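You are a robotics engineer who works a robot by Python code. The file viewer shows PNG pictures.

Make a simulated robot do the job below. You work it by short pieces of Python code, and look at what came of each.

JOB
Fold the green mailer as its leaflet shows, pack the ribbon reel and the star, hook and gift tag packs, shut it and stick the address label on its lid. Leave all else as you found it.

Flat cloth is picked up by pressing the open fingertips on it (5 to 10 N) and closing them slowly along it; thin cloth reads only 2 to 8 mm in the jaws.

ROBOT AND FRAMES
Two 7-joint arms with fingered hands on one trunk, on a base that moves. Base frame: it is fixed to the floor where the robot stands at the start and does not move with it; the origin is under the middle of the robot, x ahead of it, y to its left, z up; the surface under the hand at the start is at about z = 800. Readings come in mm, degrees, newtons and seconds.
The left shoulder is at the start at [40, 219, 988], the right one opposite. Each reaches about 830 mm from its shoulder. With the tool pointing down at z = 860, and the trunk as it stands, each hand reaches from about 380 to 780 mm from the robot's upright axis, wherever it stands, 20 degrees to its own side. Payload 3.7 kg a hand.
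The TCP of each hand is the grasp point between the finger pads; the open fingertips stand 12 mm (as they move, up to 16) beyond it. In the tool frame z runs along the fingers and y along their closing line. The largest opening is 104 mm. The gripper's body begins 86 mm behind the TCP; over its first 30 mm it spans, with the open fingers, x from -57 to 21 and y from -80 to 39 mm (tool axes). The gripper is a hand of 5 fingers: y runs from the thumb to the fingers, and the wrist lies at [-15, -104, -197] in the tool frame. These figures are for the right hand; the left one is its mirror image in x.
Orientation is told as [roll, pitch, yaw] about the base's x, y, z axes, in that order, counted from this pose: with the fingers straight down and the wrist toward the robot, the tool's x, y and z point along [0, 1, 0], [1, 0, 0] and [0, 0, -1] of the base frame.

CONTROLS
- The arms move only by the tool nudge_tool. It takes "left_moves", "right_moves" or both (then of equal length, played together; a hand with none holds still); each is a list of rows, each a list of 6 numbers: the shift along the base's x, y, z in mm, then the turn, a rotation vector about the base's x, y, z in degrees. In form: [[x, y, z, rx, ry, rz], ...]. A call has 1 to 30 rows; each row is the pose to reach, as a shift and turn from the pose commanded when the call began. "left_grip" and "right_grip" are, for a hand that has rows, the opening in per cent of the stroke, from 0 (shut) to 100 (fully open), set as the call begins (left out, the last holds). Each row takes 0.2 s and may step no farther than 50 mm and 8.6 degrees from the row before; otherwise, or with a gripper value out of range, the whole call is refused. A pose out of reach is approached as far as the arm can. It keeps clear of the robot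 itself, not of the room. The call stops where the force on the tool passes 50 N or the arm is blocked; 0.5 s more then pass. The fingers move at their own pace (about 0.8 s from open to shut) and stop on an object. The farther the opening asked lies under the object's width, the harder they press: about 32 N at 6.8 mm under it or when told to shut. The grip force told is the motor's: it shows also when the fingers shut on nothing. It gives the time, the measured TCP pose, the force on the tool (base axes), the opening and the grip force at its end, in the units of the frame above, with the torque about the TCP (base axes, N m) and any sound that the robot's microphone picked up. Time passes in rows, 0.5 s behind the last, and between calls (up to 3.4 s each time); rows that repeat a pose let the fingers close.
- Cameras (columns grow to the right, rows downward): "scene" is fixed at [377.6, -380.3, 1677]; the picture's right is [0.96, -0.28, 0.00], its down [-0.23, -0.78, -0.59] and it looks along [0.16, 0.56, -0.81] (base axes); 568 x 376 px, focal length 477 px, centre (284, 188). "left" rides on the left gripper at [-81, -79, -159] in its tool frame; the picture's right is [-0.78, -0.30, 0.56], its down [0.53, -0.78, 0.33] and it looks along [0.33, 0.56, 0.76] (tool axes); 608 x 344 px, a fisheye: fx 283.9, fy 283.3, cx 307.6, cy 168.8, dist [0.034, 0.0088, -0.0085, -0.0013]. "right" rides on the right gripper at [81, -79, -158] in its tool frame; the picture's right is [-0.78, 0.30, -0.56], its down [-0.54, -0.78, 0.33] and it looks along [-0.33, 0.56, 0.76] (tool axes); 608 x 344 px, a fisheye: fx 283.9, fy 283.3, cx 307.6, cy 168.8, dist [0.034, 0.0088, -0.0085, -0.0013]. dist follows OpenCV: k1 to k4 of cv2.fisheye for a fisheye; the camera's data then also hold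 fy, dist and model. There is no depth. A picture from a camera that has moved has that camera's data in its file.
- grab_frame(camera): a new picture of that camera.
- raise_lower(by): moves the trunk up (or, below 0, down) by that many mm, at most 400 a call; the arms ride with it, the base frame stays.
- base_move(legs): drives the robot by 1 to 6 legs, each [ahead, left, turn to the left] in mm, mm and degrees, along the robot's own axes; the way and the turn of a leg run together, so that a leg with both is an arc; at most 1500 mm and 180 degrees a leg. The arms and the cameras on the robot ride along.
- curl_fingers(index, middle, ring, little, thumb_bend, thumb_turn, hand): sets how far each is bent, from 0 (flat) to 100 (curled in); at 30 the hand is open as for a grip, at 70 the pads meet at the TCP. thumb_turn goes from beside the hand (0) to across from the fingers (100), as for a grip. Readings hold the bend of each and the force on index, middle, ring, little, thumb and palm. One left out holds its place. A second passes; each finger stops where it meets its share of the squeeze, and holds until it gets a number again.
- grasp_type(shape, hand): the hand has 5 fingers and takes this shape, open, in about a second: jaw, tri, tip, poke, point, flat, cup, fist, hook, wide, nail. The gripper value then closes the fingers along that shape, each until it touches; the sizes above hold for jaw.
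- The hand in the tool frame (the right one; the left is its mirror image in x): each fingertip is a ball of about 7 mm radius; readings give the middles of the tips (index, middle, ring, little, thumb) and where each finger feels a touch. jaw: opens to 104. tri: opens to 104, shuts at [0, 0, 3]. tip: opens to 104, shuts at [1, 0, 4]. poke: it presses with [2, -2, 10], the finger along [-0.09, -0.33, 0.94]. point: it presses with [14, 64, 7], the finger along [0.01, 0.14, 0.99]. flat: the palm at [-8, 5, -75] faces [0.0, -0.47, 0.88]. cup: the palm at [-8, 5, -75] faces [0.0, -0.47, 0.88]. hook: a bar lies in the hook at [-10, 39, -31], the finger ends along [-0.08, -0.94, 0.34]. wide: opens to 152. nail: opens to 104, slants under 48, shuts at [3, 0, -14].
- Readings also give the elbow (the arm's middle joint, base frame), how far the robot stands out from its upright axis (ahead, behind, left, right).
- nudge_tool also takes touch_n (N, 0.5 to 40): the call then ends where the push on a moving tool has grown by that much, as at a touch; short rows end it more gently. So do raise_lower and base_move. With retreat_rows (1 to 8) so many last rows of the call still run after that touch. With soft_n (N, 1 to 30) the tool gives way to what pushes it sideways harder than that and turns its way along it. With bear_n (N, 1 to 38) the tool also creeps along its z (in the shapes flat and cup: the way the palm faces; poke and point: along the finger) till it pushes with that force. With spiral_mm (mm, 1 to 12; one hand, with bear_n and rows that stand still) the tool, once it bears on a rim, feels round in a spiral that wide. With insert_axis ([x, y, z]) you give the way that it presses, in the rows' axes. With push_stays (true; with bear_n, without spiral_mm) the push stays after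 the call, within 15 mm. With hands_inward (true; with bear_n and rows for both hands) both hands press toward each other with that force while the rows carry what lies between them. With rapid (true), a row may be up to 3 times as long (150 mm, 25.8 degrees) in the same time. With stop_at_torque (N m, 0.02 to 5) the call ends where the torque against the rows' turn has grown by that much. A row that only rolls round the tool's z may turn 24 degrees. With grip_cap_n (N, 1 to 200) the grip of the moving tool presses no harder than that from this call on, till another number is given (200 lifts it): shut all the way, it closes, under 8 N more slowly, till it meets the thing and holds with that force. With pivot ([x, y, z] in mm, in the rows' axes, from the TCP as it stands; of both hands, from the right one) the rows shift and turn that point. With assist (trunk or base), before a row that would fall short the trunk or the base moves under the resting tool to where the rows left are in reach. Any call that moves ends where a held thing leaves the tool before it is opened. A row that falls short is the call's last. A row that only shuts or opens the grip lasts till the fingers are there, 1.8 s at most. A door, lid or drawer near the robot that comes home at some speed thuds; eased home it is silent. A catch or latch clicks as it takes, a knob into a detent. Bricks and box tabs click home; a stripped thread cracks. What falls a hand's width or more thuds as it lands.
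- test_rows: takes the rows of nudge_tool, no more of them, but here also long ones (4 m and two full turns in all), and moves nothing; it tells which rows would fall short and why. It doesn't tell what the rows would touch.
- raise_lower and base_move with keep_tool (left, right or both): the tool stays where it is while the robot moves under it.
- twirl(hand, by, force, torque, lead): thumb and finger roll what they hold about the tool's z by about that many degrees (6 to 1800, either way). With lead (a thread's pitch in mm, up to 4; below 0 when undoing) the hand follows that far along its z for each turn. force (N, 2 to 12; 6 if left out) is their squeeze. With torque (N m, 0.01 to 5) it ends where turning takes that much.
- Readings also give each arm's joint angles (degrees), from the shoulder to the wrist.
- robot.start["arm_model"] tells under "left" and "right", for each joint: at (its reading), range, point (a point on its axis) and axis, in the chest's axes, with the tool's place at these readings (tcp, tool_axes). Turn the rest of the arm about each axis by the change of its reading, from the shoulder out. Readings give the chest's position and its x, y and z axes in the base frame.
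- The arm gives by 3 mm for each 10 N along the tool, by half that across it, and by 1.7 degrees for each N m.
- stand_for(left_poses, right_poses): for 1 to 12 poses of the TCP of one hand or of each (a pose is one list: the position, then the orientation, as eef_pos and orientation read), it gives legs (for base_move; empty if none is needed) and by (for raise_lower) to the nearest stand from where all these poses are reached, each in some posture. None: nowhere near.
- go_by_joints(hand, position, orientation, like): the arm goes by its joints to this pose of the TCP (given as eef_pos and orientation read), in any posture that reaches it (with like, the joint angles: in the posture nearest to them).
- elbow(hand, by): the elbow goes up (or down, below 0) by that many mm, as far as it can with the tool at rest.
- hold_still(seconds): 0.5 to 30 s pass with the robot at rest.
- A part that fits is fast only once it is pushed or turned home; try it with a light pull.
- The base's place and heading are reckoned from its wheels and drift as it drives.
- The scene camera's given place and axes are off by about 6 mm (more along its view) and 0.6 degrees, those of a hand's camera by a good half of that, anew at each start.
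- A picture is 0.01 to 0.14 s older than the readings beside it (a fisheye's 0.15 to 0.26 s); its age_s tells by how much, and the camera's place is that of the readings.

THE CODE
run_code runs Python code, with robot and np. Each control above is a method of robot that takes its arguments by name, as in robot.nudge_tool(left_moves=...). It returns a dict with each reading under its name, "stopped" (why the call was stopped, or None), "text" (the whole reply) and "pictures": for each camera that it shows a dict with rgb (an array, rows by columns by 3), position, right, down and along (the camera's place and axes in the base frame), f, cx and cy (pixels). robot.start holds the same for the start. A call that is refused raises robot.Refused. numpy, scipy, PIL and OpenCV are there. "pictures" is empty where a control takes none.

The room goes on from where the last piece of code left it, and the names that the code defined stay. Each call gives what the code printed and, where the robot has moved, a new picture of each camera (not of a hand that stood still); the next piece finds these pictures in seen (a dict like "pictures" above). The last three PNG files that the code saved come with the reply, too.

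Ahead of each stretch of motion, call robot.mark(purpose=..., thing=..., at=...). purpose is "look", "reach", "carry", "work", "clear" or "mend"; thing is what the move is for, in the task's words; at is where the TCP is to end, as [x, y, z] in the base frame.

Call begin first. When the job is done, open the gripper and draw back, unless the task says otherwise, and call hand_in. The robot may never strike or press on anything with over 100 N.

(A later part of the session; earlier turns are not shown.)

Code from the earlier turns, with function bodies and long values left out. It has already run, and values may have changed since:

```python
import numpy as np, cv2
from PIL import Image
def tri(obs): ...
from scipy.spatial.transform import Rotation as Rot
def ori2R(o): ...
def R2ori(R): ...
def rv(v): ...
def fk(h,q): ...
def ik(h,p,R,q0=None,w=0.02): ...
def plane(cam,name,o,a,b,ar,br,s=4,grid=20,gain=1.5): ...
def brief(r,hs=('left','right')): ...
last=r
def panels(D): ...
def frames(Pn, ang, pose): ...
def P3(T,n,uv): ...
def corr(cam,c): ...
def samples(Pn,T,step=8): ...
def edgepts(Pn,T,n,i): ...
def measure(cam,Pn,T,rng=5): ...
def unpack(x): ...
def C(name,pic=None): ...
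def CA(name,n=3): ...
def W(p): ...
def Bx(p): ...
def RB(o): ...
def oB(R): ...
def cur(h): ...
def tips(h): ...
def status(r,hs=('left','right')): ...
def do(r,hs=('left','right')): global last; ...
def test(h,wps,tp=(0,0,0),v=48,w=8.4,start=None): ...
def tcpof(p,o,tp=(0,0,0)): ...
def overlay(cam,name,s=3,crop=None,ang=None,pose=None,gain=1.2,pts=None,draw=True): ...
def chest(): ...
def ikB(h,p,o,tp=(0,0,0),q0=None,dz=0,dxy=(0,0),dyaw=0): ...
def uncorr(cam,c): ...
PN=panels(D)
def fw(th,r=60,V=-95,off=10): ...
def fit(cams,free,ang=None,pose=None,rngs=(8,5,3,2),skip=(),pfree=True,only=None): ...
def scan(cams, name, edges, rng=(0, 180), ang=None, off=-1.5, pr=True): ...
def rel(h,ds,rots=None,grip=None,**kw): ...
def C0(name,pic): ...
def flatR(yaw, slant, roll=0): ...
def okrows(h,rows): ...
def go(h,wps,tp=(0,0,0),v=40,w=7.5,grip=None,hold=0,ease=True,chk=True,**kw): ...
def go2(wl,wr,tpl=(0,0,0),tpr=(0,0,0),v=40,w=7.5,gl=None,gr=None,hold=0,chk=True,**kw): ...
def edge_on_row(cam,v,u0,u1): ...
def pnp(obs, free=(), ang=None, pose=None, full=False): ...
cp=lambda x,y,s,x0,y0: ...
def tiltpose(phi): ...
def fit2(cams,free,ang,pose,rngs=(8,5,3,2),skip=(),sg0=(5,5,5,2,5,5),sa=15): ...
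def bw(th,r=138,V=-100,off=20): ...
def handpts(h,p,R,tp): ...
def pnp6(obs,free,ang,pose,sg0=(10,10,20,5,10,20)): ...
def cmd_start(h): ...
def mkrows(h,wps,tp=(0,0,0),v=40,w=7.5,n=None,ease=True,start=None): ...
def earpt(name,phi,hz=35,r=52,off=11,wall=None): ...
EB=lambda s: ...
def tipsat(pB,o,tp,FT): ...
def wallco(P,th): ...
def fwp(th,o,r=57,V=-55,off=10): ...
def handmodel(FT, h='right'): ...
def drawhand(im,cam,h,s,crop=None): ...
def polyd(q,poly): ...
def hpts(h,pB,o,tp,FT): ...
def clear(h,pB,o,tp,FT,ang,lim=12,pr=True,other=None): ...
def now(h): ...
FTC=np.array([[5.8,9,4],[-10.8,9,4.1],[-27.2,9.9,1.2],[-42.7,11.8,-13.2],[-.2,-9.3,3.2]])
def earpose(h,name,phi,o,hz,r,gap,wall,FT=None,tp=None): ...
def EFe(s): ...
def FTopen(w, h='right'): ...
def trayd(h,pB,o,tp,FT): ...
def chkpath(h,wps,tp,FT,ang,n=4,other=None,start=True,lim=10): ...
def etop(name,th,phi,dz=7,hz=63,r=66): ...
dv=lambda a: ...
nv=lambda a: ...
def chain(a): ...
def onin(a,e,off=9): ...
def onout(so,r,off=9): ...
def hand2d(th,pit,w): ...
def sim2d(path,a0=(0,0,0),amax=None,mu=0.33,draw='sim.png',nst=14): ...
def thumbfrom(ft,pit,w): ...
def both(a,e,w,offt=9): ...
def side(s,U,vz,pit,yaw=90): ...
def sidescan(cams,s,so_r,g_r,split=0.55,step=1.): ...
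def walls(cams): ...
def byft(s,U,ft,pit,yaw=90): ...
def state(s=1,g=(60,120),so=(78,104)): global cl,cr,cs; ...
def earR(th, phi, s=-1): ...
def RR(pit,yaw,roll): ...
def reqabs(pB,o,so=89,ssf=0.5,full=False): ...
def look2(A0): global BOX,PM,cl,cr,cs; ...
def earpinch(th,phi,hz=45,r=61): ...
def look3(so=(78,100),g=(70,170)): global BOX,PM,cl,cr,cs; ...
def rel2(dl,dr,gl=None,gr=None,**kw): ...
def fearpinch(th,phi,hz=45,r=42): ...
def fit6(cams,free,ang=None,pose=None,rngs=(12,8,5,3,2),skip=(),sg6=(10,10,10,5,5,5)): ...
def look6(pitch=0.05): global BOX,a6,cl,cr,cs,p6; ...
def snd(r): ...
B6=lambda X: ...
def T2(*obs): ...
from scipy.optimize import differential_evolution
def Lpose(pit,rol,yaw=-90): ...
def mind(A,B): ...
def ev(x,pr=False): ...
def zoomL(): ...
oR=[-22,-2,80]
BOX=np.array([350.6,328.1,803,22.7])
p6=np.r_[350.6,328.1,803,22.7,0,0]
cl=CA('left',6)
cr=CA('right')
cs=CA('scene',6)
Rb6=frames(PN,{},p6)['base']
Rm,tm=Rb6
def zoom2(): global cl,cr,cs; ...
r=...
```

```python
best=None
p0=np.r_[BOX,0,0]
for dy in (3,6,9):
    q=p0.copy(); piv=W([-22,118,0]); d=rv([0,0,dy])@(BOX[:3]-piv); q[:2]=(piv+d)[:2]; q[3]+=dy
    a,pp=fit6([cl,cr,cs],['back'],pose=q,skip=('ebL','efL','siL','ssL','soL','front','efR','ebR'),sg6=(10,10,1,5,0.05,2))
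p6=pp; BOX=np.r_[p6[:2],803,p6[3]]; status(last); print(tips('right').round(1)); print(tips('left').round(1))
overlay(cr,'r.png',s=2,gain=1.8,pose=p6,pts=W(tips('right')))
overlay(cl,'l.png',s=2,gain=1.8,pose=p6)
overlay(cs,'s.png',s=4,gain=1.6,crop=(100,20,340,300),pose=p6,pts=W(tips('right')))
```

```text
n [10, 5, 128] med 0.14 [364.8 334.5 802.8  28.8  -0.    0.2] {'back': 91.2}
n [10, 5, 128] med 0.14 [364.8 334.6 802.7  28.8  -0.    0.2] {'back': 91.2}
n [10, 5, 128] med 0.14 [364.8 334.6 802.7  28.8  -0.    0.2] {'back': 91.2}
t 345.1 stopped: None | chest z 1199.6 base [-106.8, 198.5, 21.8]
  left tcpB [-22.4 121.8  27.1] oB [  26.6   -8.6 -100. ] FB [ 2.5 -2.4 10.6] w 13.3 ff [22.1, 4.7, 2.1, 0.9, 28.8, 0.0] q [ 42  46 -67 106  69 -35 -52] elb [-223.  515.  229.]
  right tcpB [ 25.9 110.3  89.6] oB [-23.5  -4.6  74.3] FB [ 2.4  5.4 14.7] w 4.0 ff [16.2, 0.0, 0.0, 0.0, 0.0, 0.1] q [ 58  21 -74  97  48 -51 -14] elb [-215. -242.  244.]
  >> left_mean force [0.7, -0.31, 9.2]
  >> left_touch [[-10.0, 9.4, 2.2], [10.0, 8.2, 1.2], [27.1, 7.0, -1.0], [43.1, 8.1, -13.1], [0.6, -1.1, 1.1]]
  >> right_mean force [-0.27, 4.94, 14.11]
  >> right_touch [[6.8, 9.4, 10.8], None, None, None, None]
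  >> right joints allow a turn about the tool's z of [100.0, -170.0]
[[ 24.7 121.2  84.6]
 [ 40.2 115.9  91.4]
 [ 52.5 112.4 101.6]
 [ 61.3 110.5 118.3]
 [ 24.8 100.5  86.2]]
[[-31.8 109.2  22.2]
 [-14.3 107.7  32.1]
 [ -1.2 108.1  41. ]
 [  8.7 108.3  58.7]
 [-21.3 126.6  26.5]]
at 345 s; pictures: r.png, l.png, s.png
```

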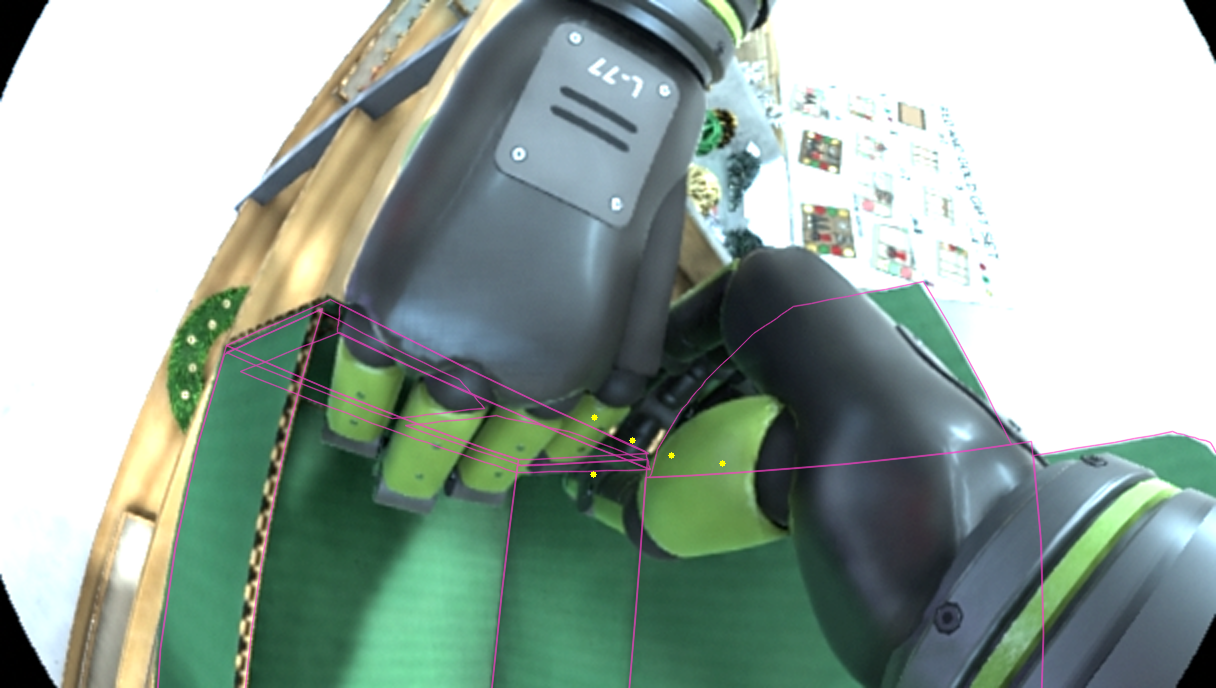

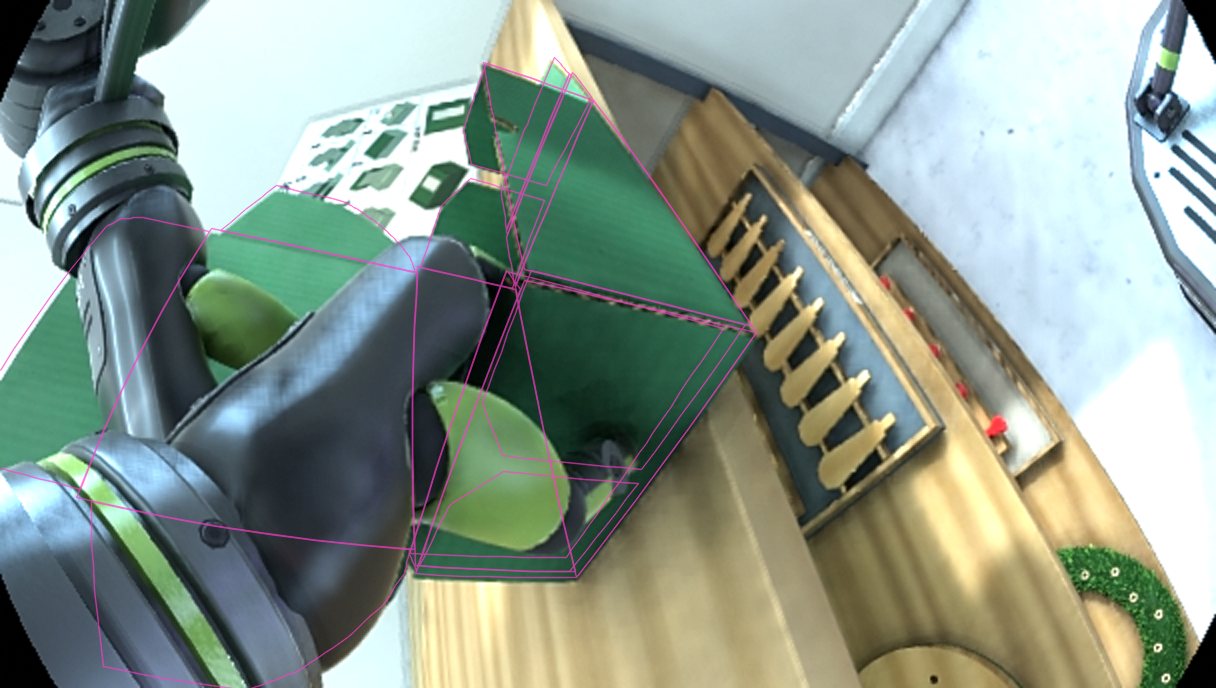

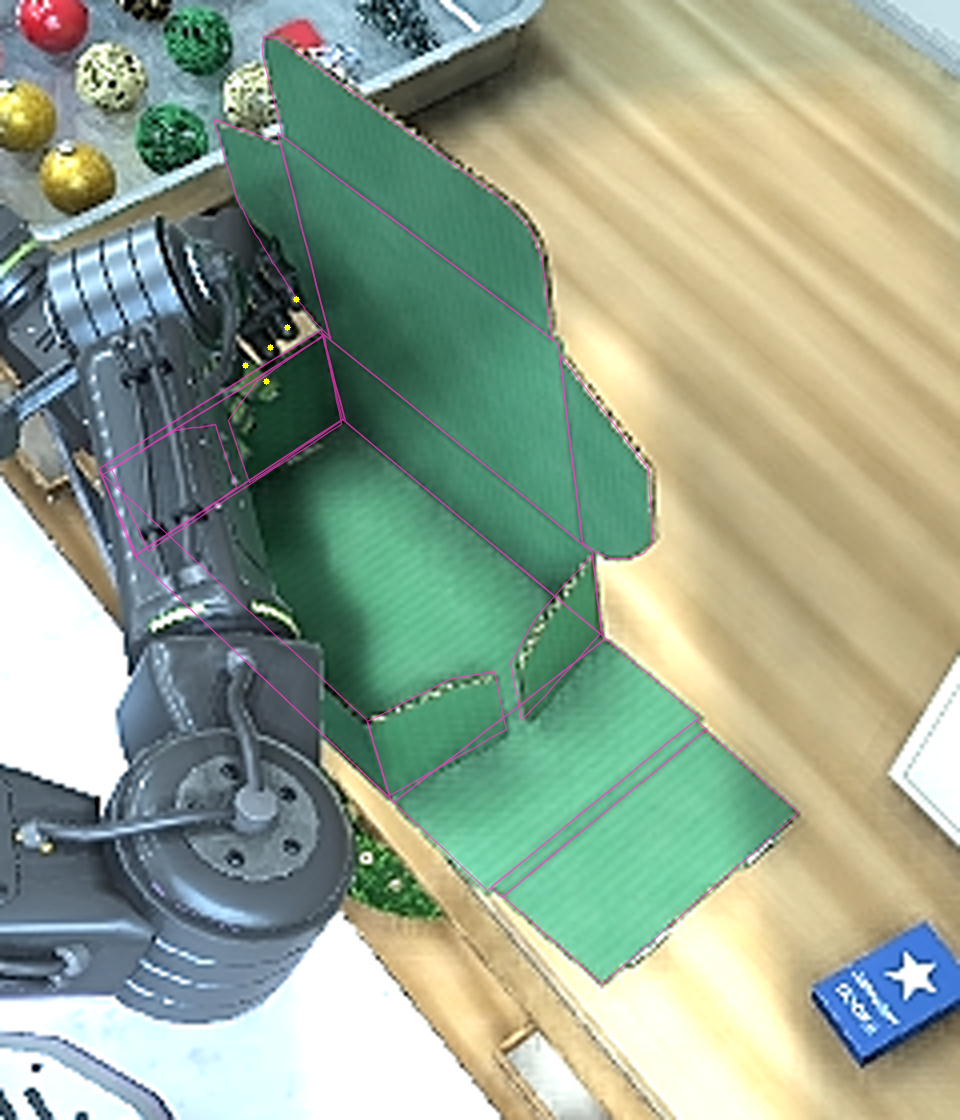

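```python
r=rel('right',[(0,0,8),(0,0,15),(0,-0.5,16),(0,-0.5,13),(0,-1.5,10),(0,-2.7,7),(0,-3.9,4),(0,-5.1,0.5),(0,-6.2,-3),(0,-6.2,-3),(0,-6.2,-3)]); snd(r); status(last,('left',)); print(tips('right').round(1)); print(last['right_fingertips'])
zoom2()
a,pp=fit6([cl,cr,cs],['back'],pose=p6,skip=('ebL','efL','siL','ssL','soL','front','efR','ebR'),sg6=(10,10,1,5,0.05,2)); p6=pp; BOX=np.r_[p6[:2],803,p6[3]]; print(tips('right')[0].round(1),tips('left').round(1))
```

```text
t 347.8 stopped: None | chest z 1199.6 base [-106.8, 198.5, 21.8]
  right tcpB [25.  98.6 81.6] oB [-23.1  -3.7  74.2] FB [-2.3 -4.6  6.9] w 4.1 ff [7.3, 0.0, 0.0, 0.1, 0.0, 0.0] q [ 58  22 -74  97  48 -51 -15] elb [-223. -246.  243.]
  >> left_mean force [-3.07, 4.02, 9.18]
  >> left_touch [[-10.8, 9.3, 2.5], [9.6, 7.1, 0.6], [26.4, 4.5, -0.5], None, [0.0, -0.9, -0.6]]
  >> right_mean force [0.78, -3.98, 7.09]
  >> right_touch [[8.8, 18.8, 0.4], None, None, None, None]
  >> right joints allow a turn about the tool's z of [100.0, -170.0]
SOUND: [] []
t 347.8 stopped: None | chest z 1199.6 base [-106.8, 198.5, 21.8]
  left tcpB [-22.1 124.9  25.8] oB [ 26.6  -8.8 -99.9] FB [ 1.5  4.6 10.7] w 12.6 ff [20.7, 4.7, 1.0, 0.0, 30.1, 0.1] q [ 42  46 -67 106  70 -35 -53] elb [-224.  516.  228.]
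  >> left_mean force [-3.07, 4.02, 9.18]
  >> left_touch [[-10.8, 9.3, 2.5], [9.6, 7.1, 0.6], [26.4, 4.5, -0.5], None, [0.0, -0.9, -0.6]]
  >> right_mean force [0.78, -3.98, 7.09]
  >> right_touch [[8.8, 18.8, 0.4], None, None, None, None]
  >> right joints allow a turn about the tool's z of [100.0, -170.0]
[[ 23.7 109.4  76.4]
 [ 39.2 104.3  83.2]
 [ 51.7 100.9  93.3]
 [ 60.6  99.1 110. ]
 [ 23.8  88.8  78.4]]
[[6.1, 9.7, 3.7], [-11.6, 9.4, 3.9], [-27.4, 10.2, -0.3], [-42.3, 12.0, -12.0], [-0.4, -10.0, 3.0]]
n [7, 5, 127] med 0.18 [361.6 333.8 813.5  27.1  -0.   -5. ] {'back': 91.2}
[ 23.7 109.3  76.4] [[-32.3 110.7  21.4]
 [-13.6 110.5  30.7]
 [  1.3 110.6  39.9]
 [  9.2 109.9  58.7]
 [-21.4 129.3  24.5]]
at 348 s; pictures: scene, right, l.png, r.png, s.png
```

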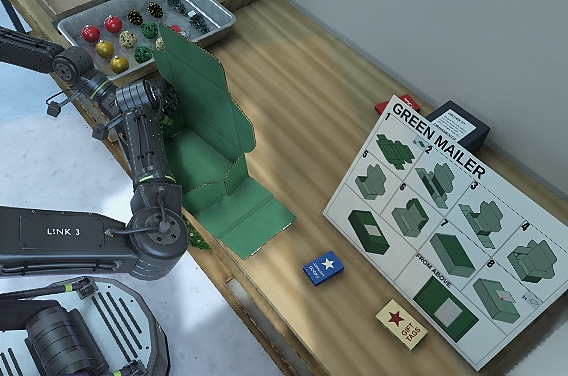

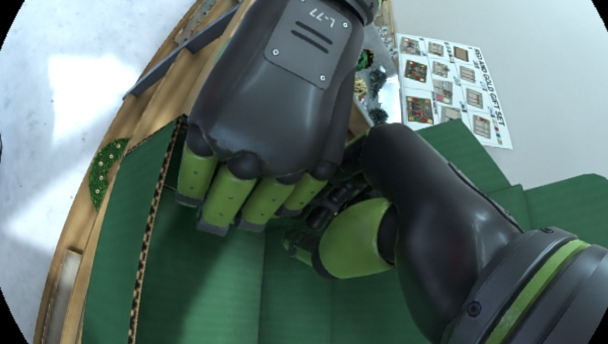

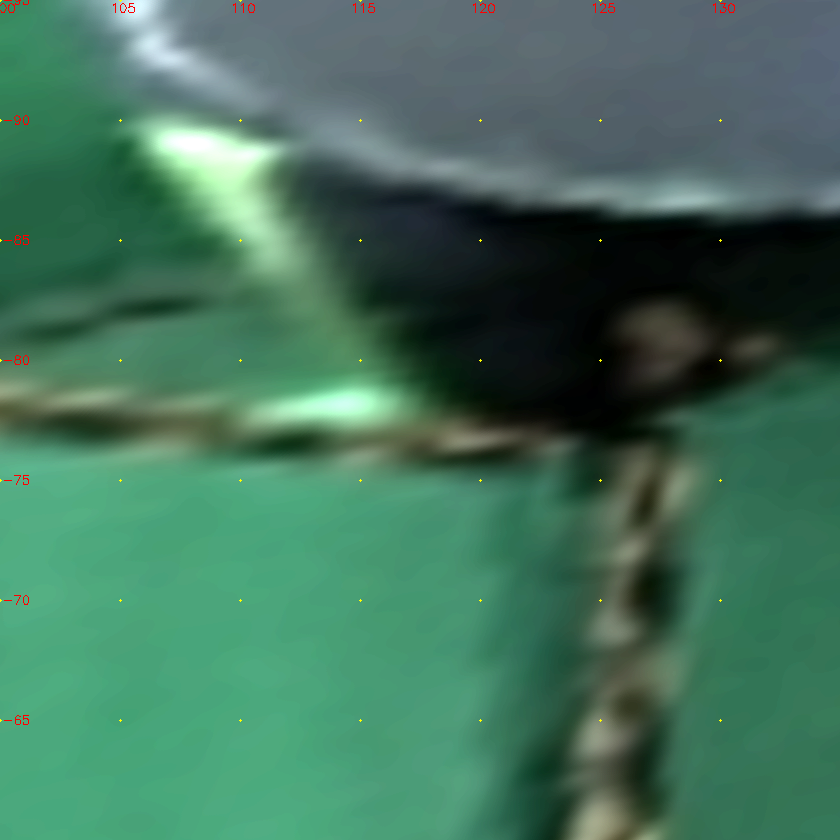

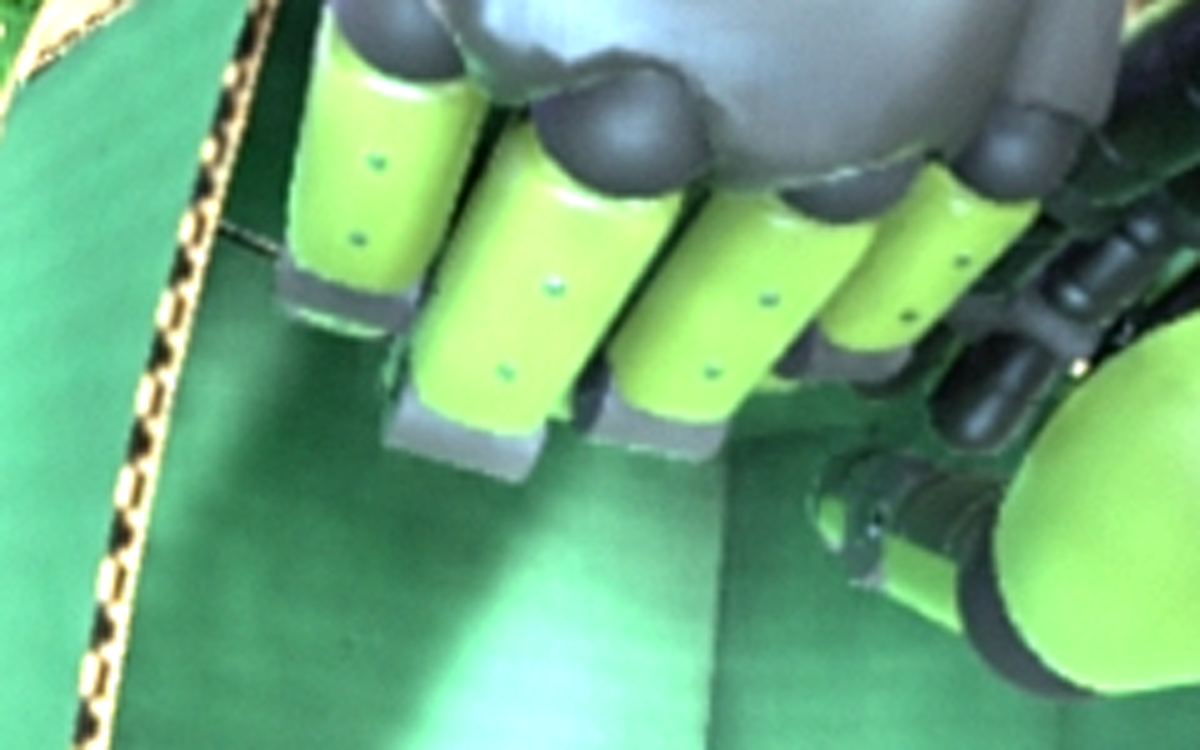

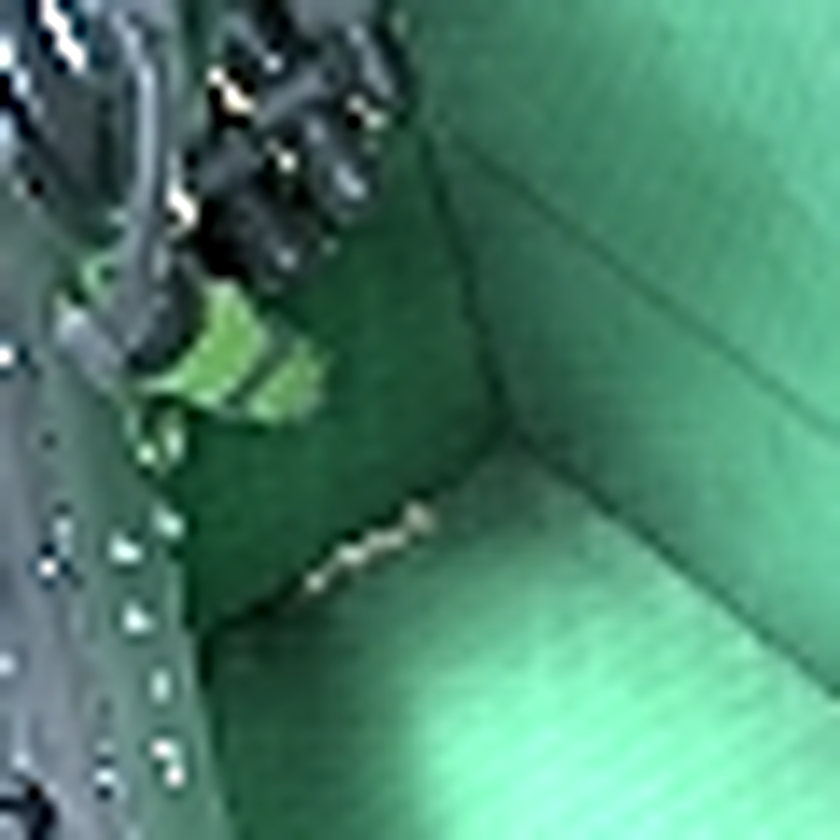

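```python
robot.mark(purpose='mend',thing='top strip of the left side wall',at=tcpof([26,117,100],[-23,-10,80]))
r=rel2([(0,0,0),(0,0,-1),(0,0,-2),(0,0,-3),(0,0,-4),(0,0,-4),(0,0,-4)],[(0,-1,7),(0,-1,15),(0,0,22),(1,5,25,2,0,1),(2,12,25,5,0,3),(2,17,24,7,0,5),(2,18,23,7,0,5)]); snd(r)
cl=CA('left'); cr=CA('right'); cs=CA('scene')
a,pp=fit6([cl,cr,cs],['back'],pose=np.r_[363,334,803,27.5,0,0],skip=('ebL','efL','siL','ssL','soL','front','efR','ebR'),sg6=(10,10,3,5,0.05,3)); p6=pp; BOX=np.r_[p6[:2],803,p6[3]]; status(last); print(tips('right').round(1)); print(tips('left').round(1))
print(mind(now('left'),now('right')))
overlay(cr,'r.png',s=2,gain=1.8,pose=p6,pts=W(tips('right')))
overlay(cl,'l.png',s=2,gain=1.8,pose=p6)
overlay(cs,'s.png',s=4,gain=1.6,crop=(100,20,340,300),pose=p6,pts=W(tips('right')))
```

```text
t 350.1 stopped: None | chest z 1199.6 base [-106.8, 198.4, 21.8]
  left tcpB [-23.9 121.6  24.6] oB [ 26.7  -8.7 -98.4] FB [-0.7  0.9 16. ] w 13.4 ff [17.3, 6.7, 3.1, 1.5, 29.2, 0.0] q [ 41  46 -67 106  70 -34 -53] elb [-237.  508.  225.]
  right tcpB [ 27.1 117.3  99.1] oB [-21.5 -10.2  80.5] FB [ 0.5  0.1 -0.5] w 4.0 ff [0.0, 0.0, 0.0, 0.0, 0.0, 0.0] q [ 58  23 -72  95  58 -45 -24] elb [-212. -256.  244.]
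  >> left_touch [[-6.9, 9.9, 2.1], [10.1, 7.8, 0.6], [27.6, 6.8, -1.1], [42.0, 9.1, -13.4], [1.0, -0.2, -0.3]]
  >> left joints allow a turn about the tool's z of [60.0, -90.0]
  >> right joints allow a turn about the tool's z of [100.0, -170.0]
SOUND: [] []
n [14, 3, 127] med 0.18 [363.1 331.7 803.1  27.4   0.   -0.3] {'back': 91.2}
t 350.1 stopped: None | chest z 1199.6 base [-106.8, 198.4, 21.8]
  left tcpB [-23.6 124.2  24.6] oB [ 26.7  -8.7 -98.7] FB [-0.7  0.9 16. ] w 13.4 ff [17.3, 6.7, 3.1, 1.5, 29.2, 0.0] q [ 41  46 -67 106  70 -34 -53] elb [-234.  512.  225.]
  right tcpB [ 27.3 119.7  99.1] oB [-21.5 -10.2  80.2] FB [ 0.5  0.1 -0.5] w 4.0 ff [0.0, 0.0, 0.0, 0.0, 0.0, 0.0] q [ 58  23 -72  95  58 -45 -24] elb [-214. -253.  244.]
  >> left_touch [[-6.9, 9.9, 2.1], [10.1, 7.8, 0.6], [27.6, 6.8, -1.1], [42.0, 9.1, -13.4], [1.0, -0.2, -0.3]]
  >> left joints allow a turn about the tool's z of [60.0, -90.0]
  >> right joints allow a turn about the tool's z of [100.0, -170.0]
[[ 25.  130.   95. ]
 [ 40.9 126.6 101.4]
 [ 53.7 123.4 111.1]
 [ 62.9 120.7 127.5]
 [ 27.1 110.2  94.7]]
[[-30.4 110.8  21. ]
 [-14.5 109.5  29.5]
 [  0.2 111.   39.9]
 [  7.1 110.4  57.5]
 [-22.2 129.5  24.9]]
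(np.float64(11.766069013411261), 'palmL', 'T1')
at 350 s; pictures: scene, right, r.png, l.png, s.png
```

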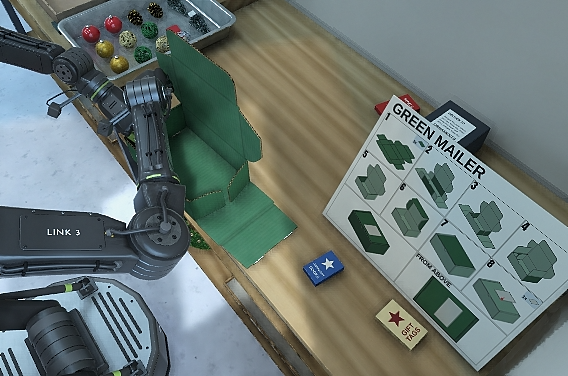

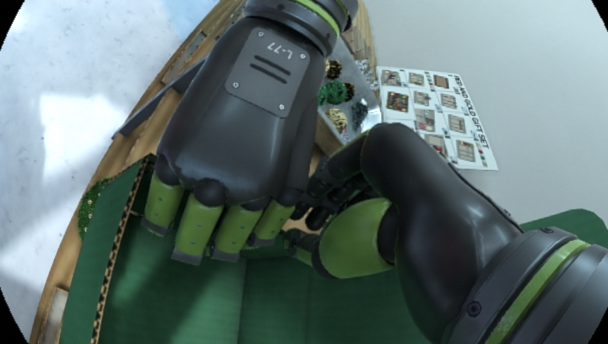

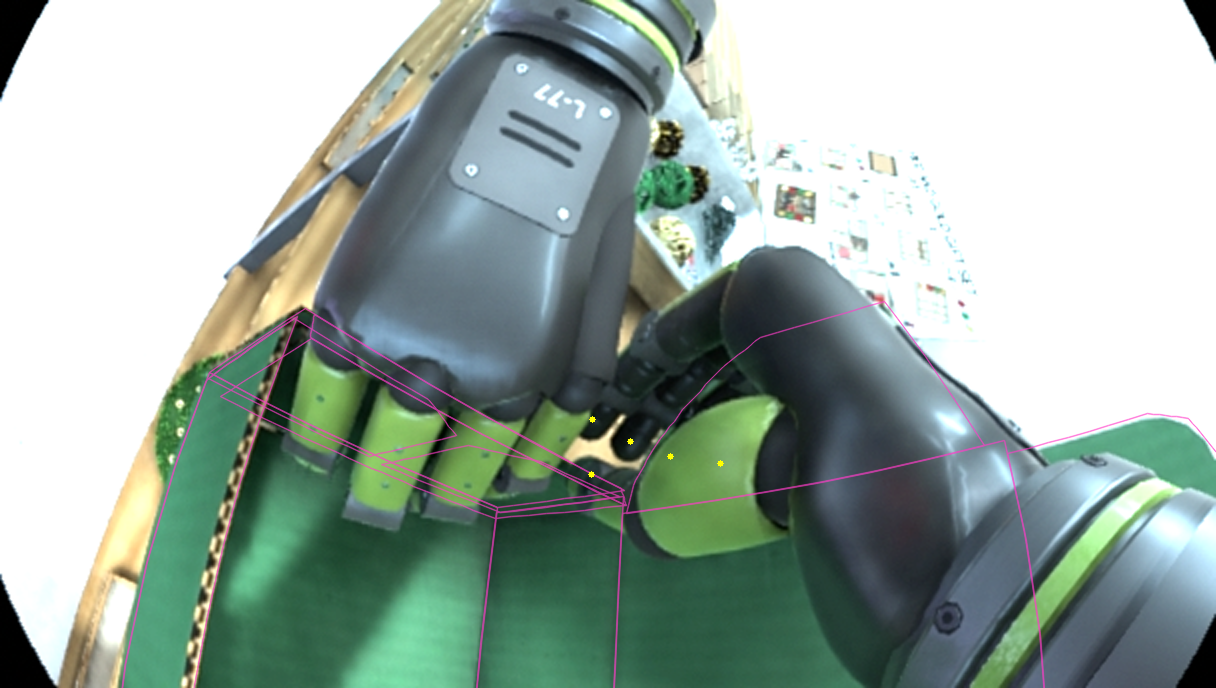

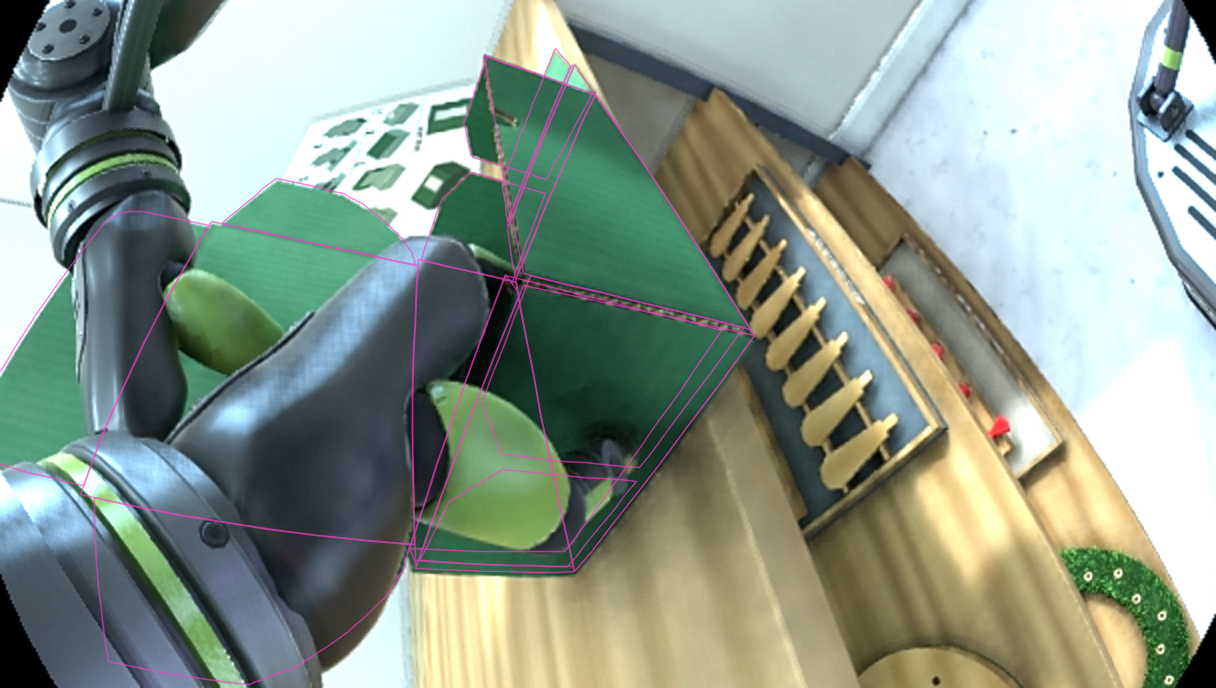

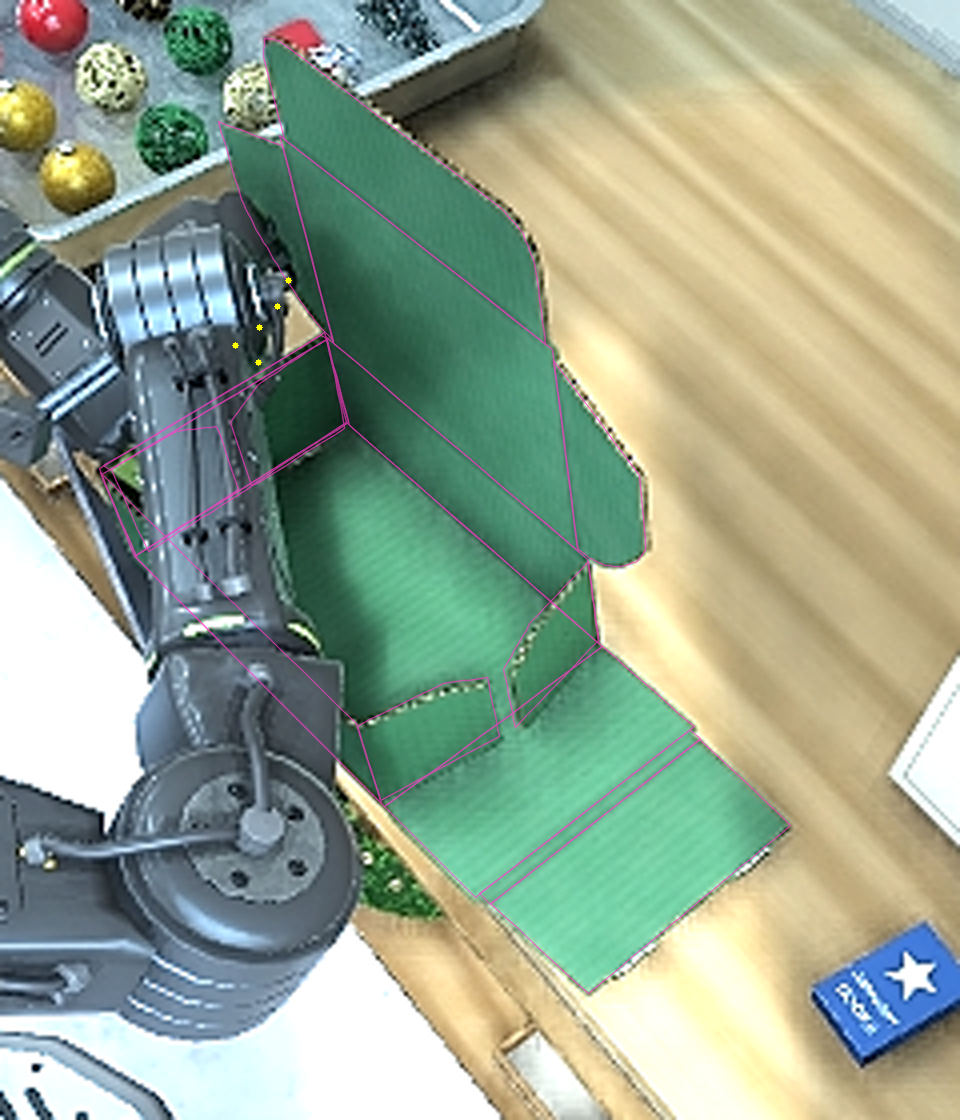

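```python
robot.mark(purpose='work',thing='top strip of the left side wall: press the tabs home',at=tcpof([27,119,86],[-21.5,-10,80]))
r=rel('right',[(0,0.3,-5),(0,0.5,-9),(0,0.2,-12),(0,-0.7,-15),(0,-1.8,-18),(0,-3,-21),(0,-4.2,-24),(0,-5,-26),(0,-5,-26),(0,-5,-26)]); snd(r); status(last,('left',)); print(last['right_fingertips'])
zoom2()
a,pp=fit6([cl,cr,cs],['back'],pose=p6,skip=('ebL','efL','siL','ssL','soL','front','efR','ebR'),sg6=(10,10,1,5,0.05,2)); p6=pp; BOX=np.r_[p6[:2],803,p6[3]]; print(tips('right').round(1),tips('left').round(1))
```

```text
t 352.6 stopped: None | chest z 1199.8 base [-106.8, 198.4, 21.8]
  right tcpB [ 24.  117.1  82.1] oB [-21.9 -10.9  80.4] FB [-1.2  2.3  9.1] w 4.2 ff [1.4, 9.6, 0.0, 0.0, 0.3, 0.0] q [ 56  23 -73  94  58 -42 -26] elb [-217. -255.  236.]
  >> left_mean force [1.42, -0.79, 15.35]
  >> left_touch [[-9.3, 9.7, 2.1], [10.6, 8.3, 0.4], [27.9, 6.9, -0.7], [43.3, 9.0, -12.4], [1.9, 1.0, -0.1]]
  >> right_mean force [-2.25, 1.67, 8.46]
  >> right_touch [[5.8, 5.1, 5.6], [-6.9, 6.3, 10.7], None, None, None]
  >> right joints allow a turn about the tool's z of [90.0, -170.0]
SOUND: [] []
t 352.6 stopped: None | chest z 1199.8 base [-106.8, 198.4, 21.8]
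  left tcpB [-23.5 124.   24.8] oB [ 26.8  -8.7 -98.7] FB [ 1.2 -0.7 15.4] w 12.9 ff [18.4, 6.4, 3.5, 1.7, 29.1, 0.0] q [ 41  46 -67 106  70 -34 -53] elb [-233.  509.  224.]
  >> left_mean force [1.42, -0.79, 15.35]
  >> left_touch [[-9.3, 9.7, 2.1], [10.6, 8.3, 0.4], [27.9, 6.9, -0.7], [43.3, 9.0, -12.4], [1.9, 1.0, -0.1]]
  >> right_mean force [-2.25, 1.67, 8.46]
  >> right_touch [[5.8, 5.1, 5.6], [-6.9, 6.3, 10.7], None, None, None]
  >> right joints allow a turn about the tool's z of [90.0, -170.0]
[[6.5, 9.7, 4.0], [-11.6, 9.4, 3.9], [-27.4, 10.2, -0.3], [-42.3, 12.0, -12.0], [-0.2, -10.8, 2.7]]
n [13, 6, 130] med 0.15 [363.  332.1 802.6  27.4   0.    0.2] {'back': 91.3}
[[ 21.2 128.   77.9]
 [ 37.4 123.7  84.6]
 [ 50.1 120.5  94.3]
 [ 59.3 117.6 110.8]
 [ 23.3 106.5  77.7]] [[-31.2 110.9  20.2]
 [-14.4 110.   30.3]
 [ -0.6 109.7  39.4]
 [  7.6 109.8  57. ]
 [-22.4 128.4  24.1]]
at 353 s; pictures: scene, right, l.png, r.png, s.png
```

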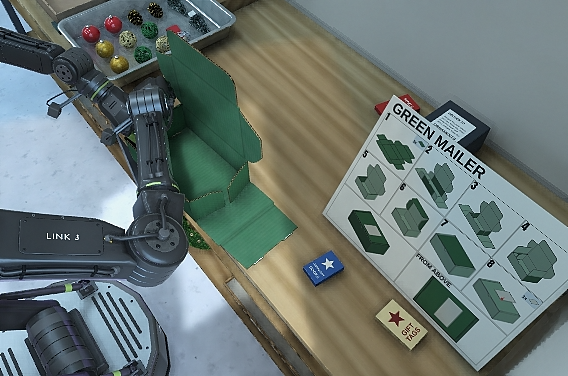

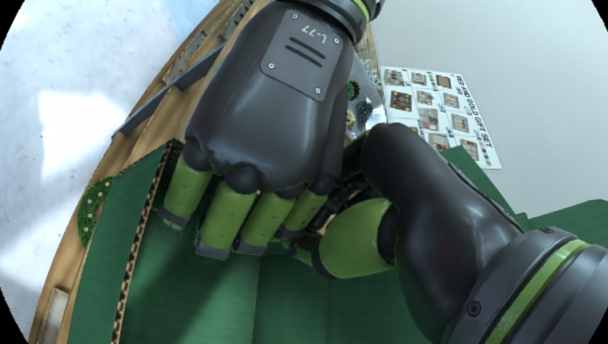

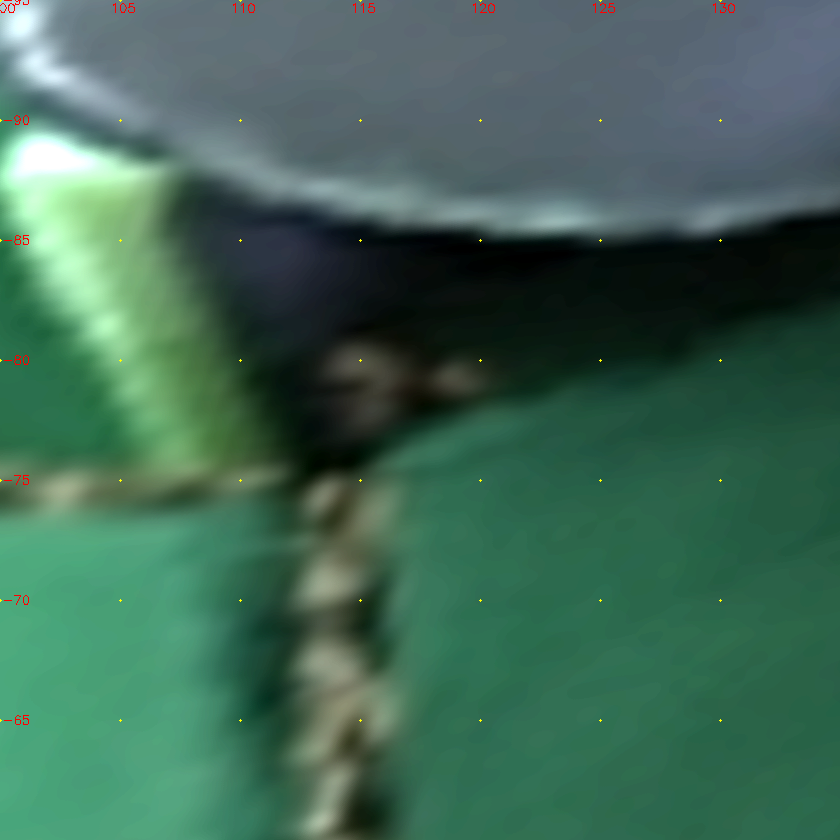

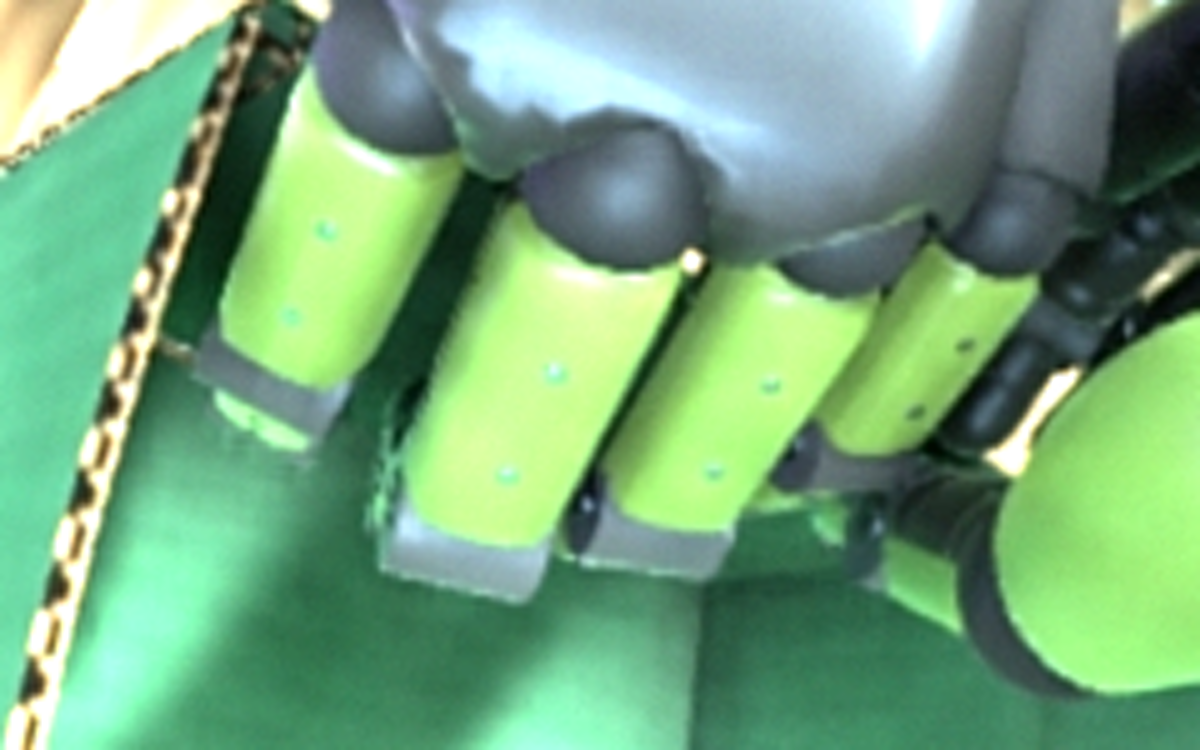

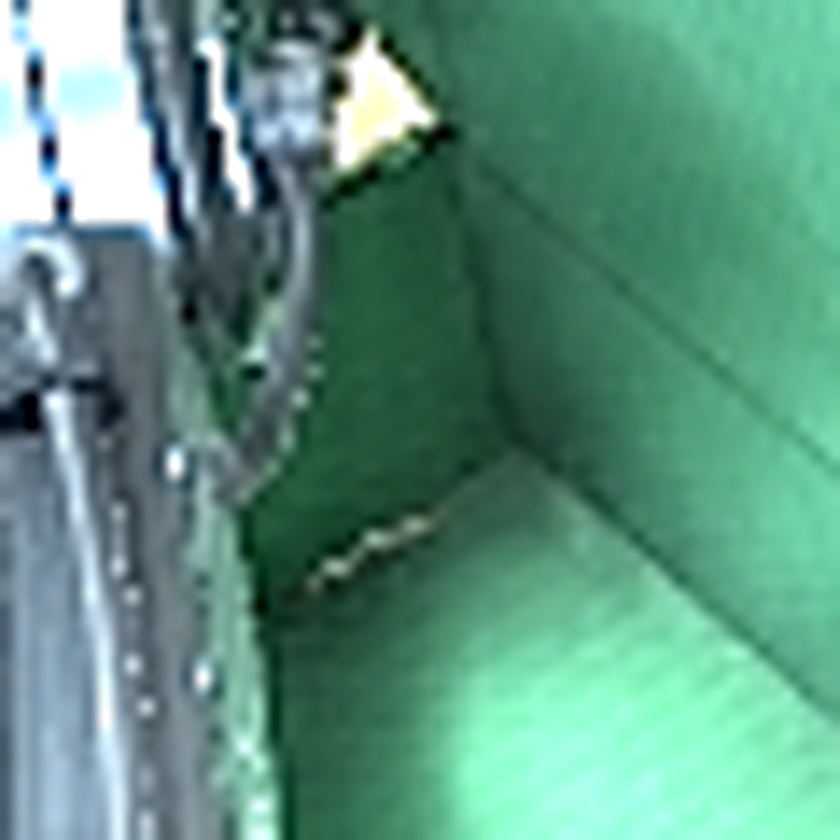

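```python
FTn=np.array(last['right_fingertips']); HL=now('left'); Vc=119.2
def ev2(x,pr=False):
    U,r2,p2,y2=x; R=ori2R([r2,p2,y2]); T=tipsat([U,Vc-2,84.8],R,FTn[1],FTn); HR=hpts('right',[U,Vc-2,84.8],R,FTn[1],FTn)
    d=mind(HL,HR); lid=(73-(HR[0][:,0]+HR[1])).min()
    c=max(0,abs(T[0,1]-Vc-9.3)-0.7)**2+max(0,abs(T[4,1]-Vc+10)-1)**2+max(0,T[0,2]-80)**2+max(0,T[4,2]-81)**2+max(0,8-d[0])**2+max(0,2-lid)**2+0.002*np.degrees(Rot.from_matrix(R@ori2R([-21.9,-10.9,80.4]).T).magnitude())**2
    if pr: print(T.round(1),d,lid)
    return c
s=differential_evolution(ev2,[(25,60),(-50,20),(-45,20),(10,100)],maxiter=40,popsize=12,seed=1,tol=1e-3); print(s.x.round(1),s.fun); ev2(s.x,True)
cr6=CA('right',10)
overlay(cr6,'r.png',s=12,gain=4.0,crop=(235,225,335,295),draw=False,pts=W([[29,115,0],[52,115,0],[72,115,0]]))
overlay(cr6,'l.png',s=12,gain=3.0,crop=(130,130,210,225),draw=False,pts=W([[-29,115,0],[-52,115,0],[-72,115,0]]))
```

```text
[ 47.1 -20.8 -41.3  72. ] 3.865392201574045
[[ 32.5 126.7  80.1]
 [ 47.1 117.2  84.8]
 [ 58.  107.7  92.5]
 [ 64.4  95.8 105.9]
 [ 32.5 108.   69.3]] (np.float64(7.301010136966493), 'L2', 'T2') 1.569358054769424
at 353 s; pictures: r.png, l.png
```

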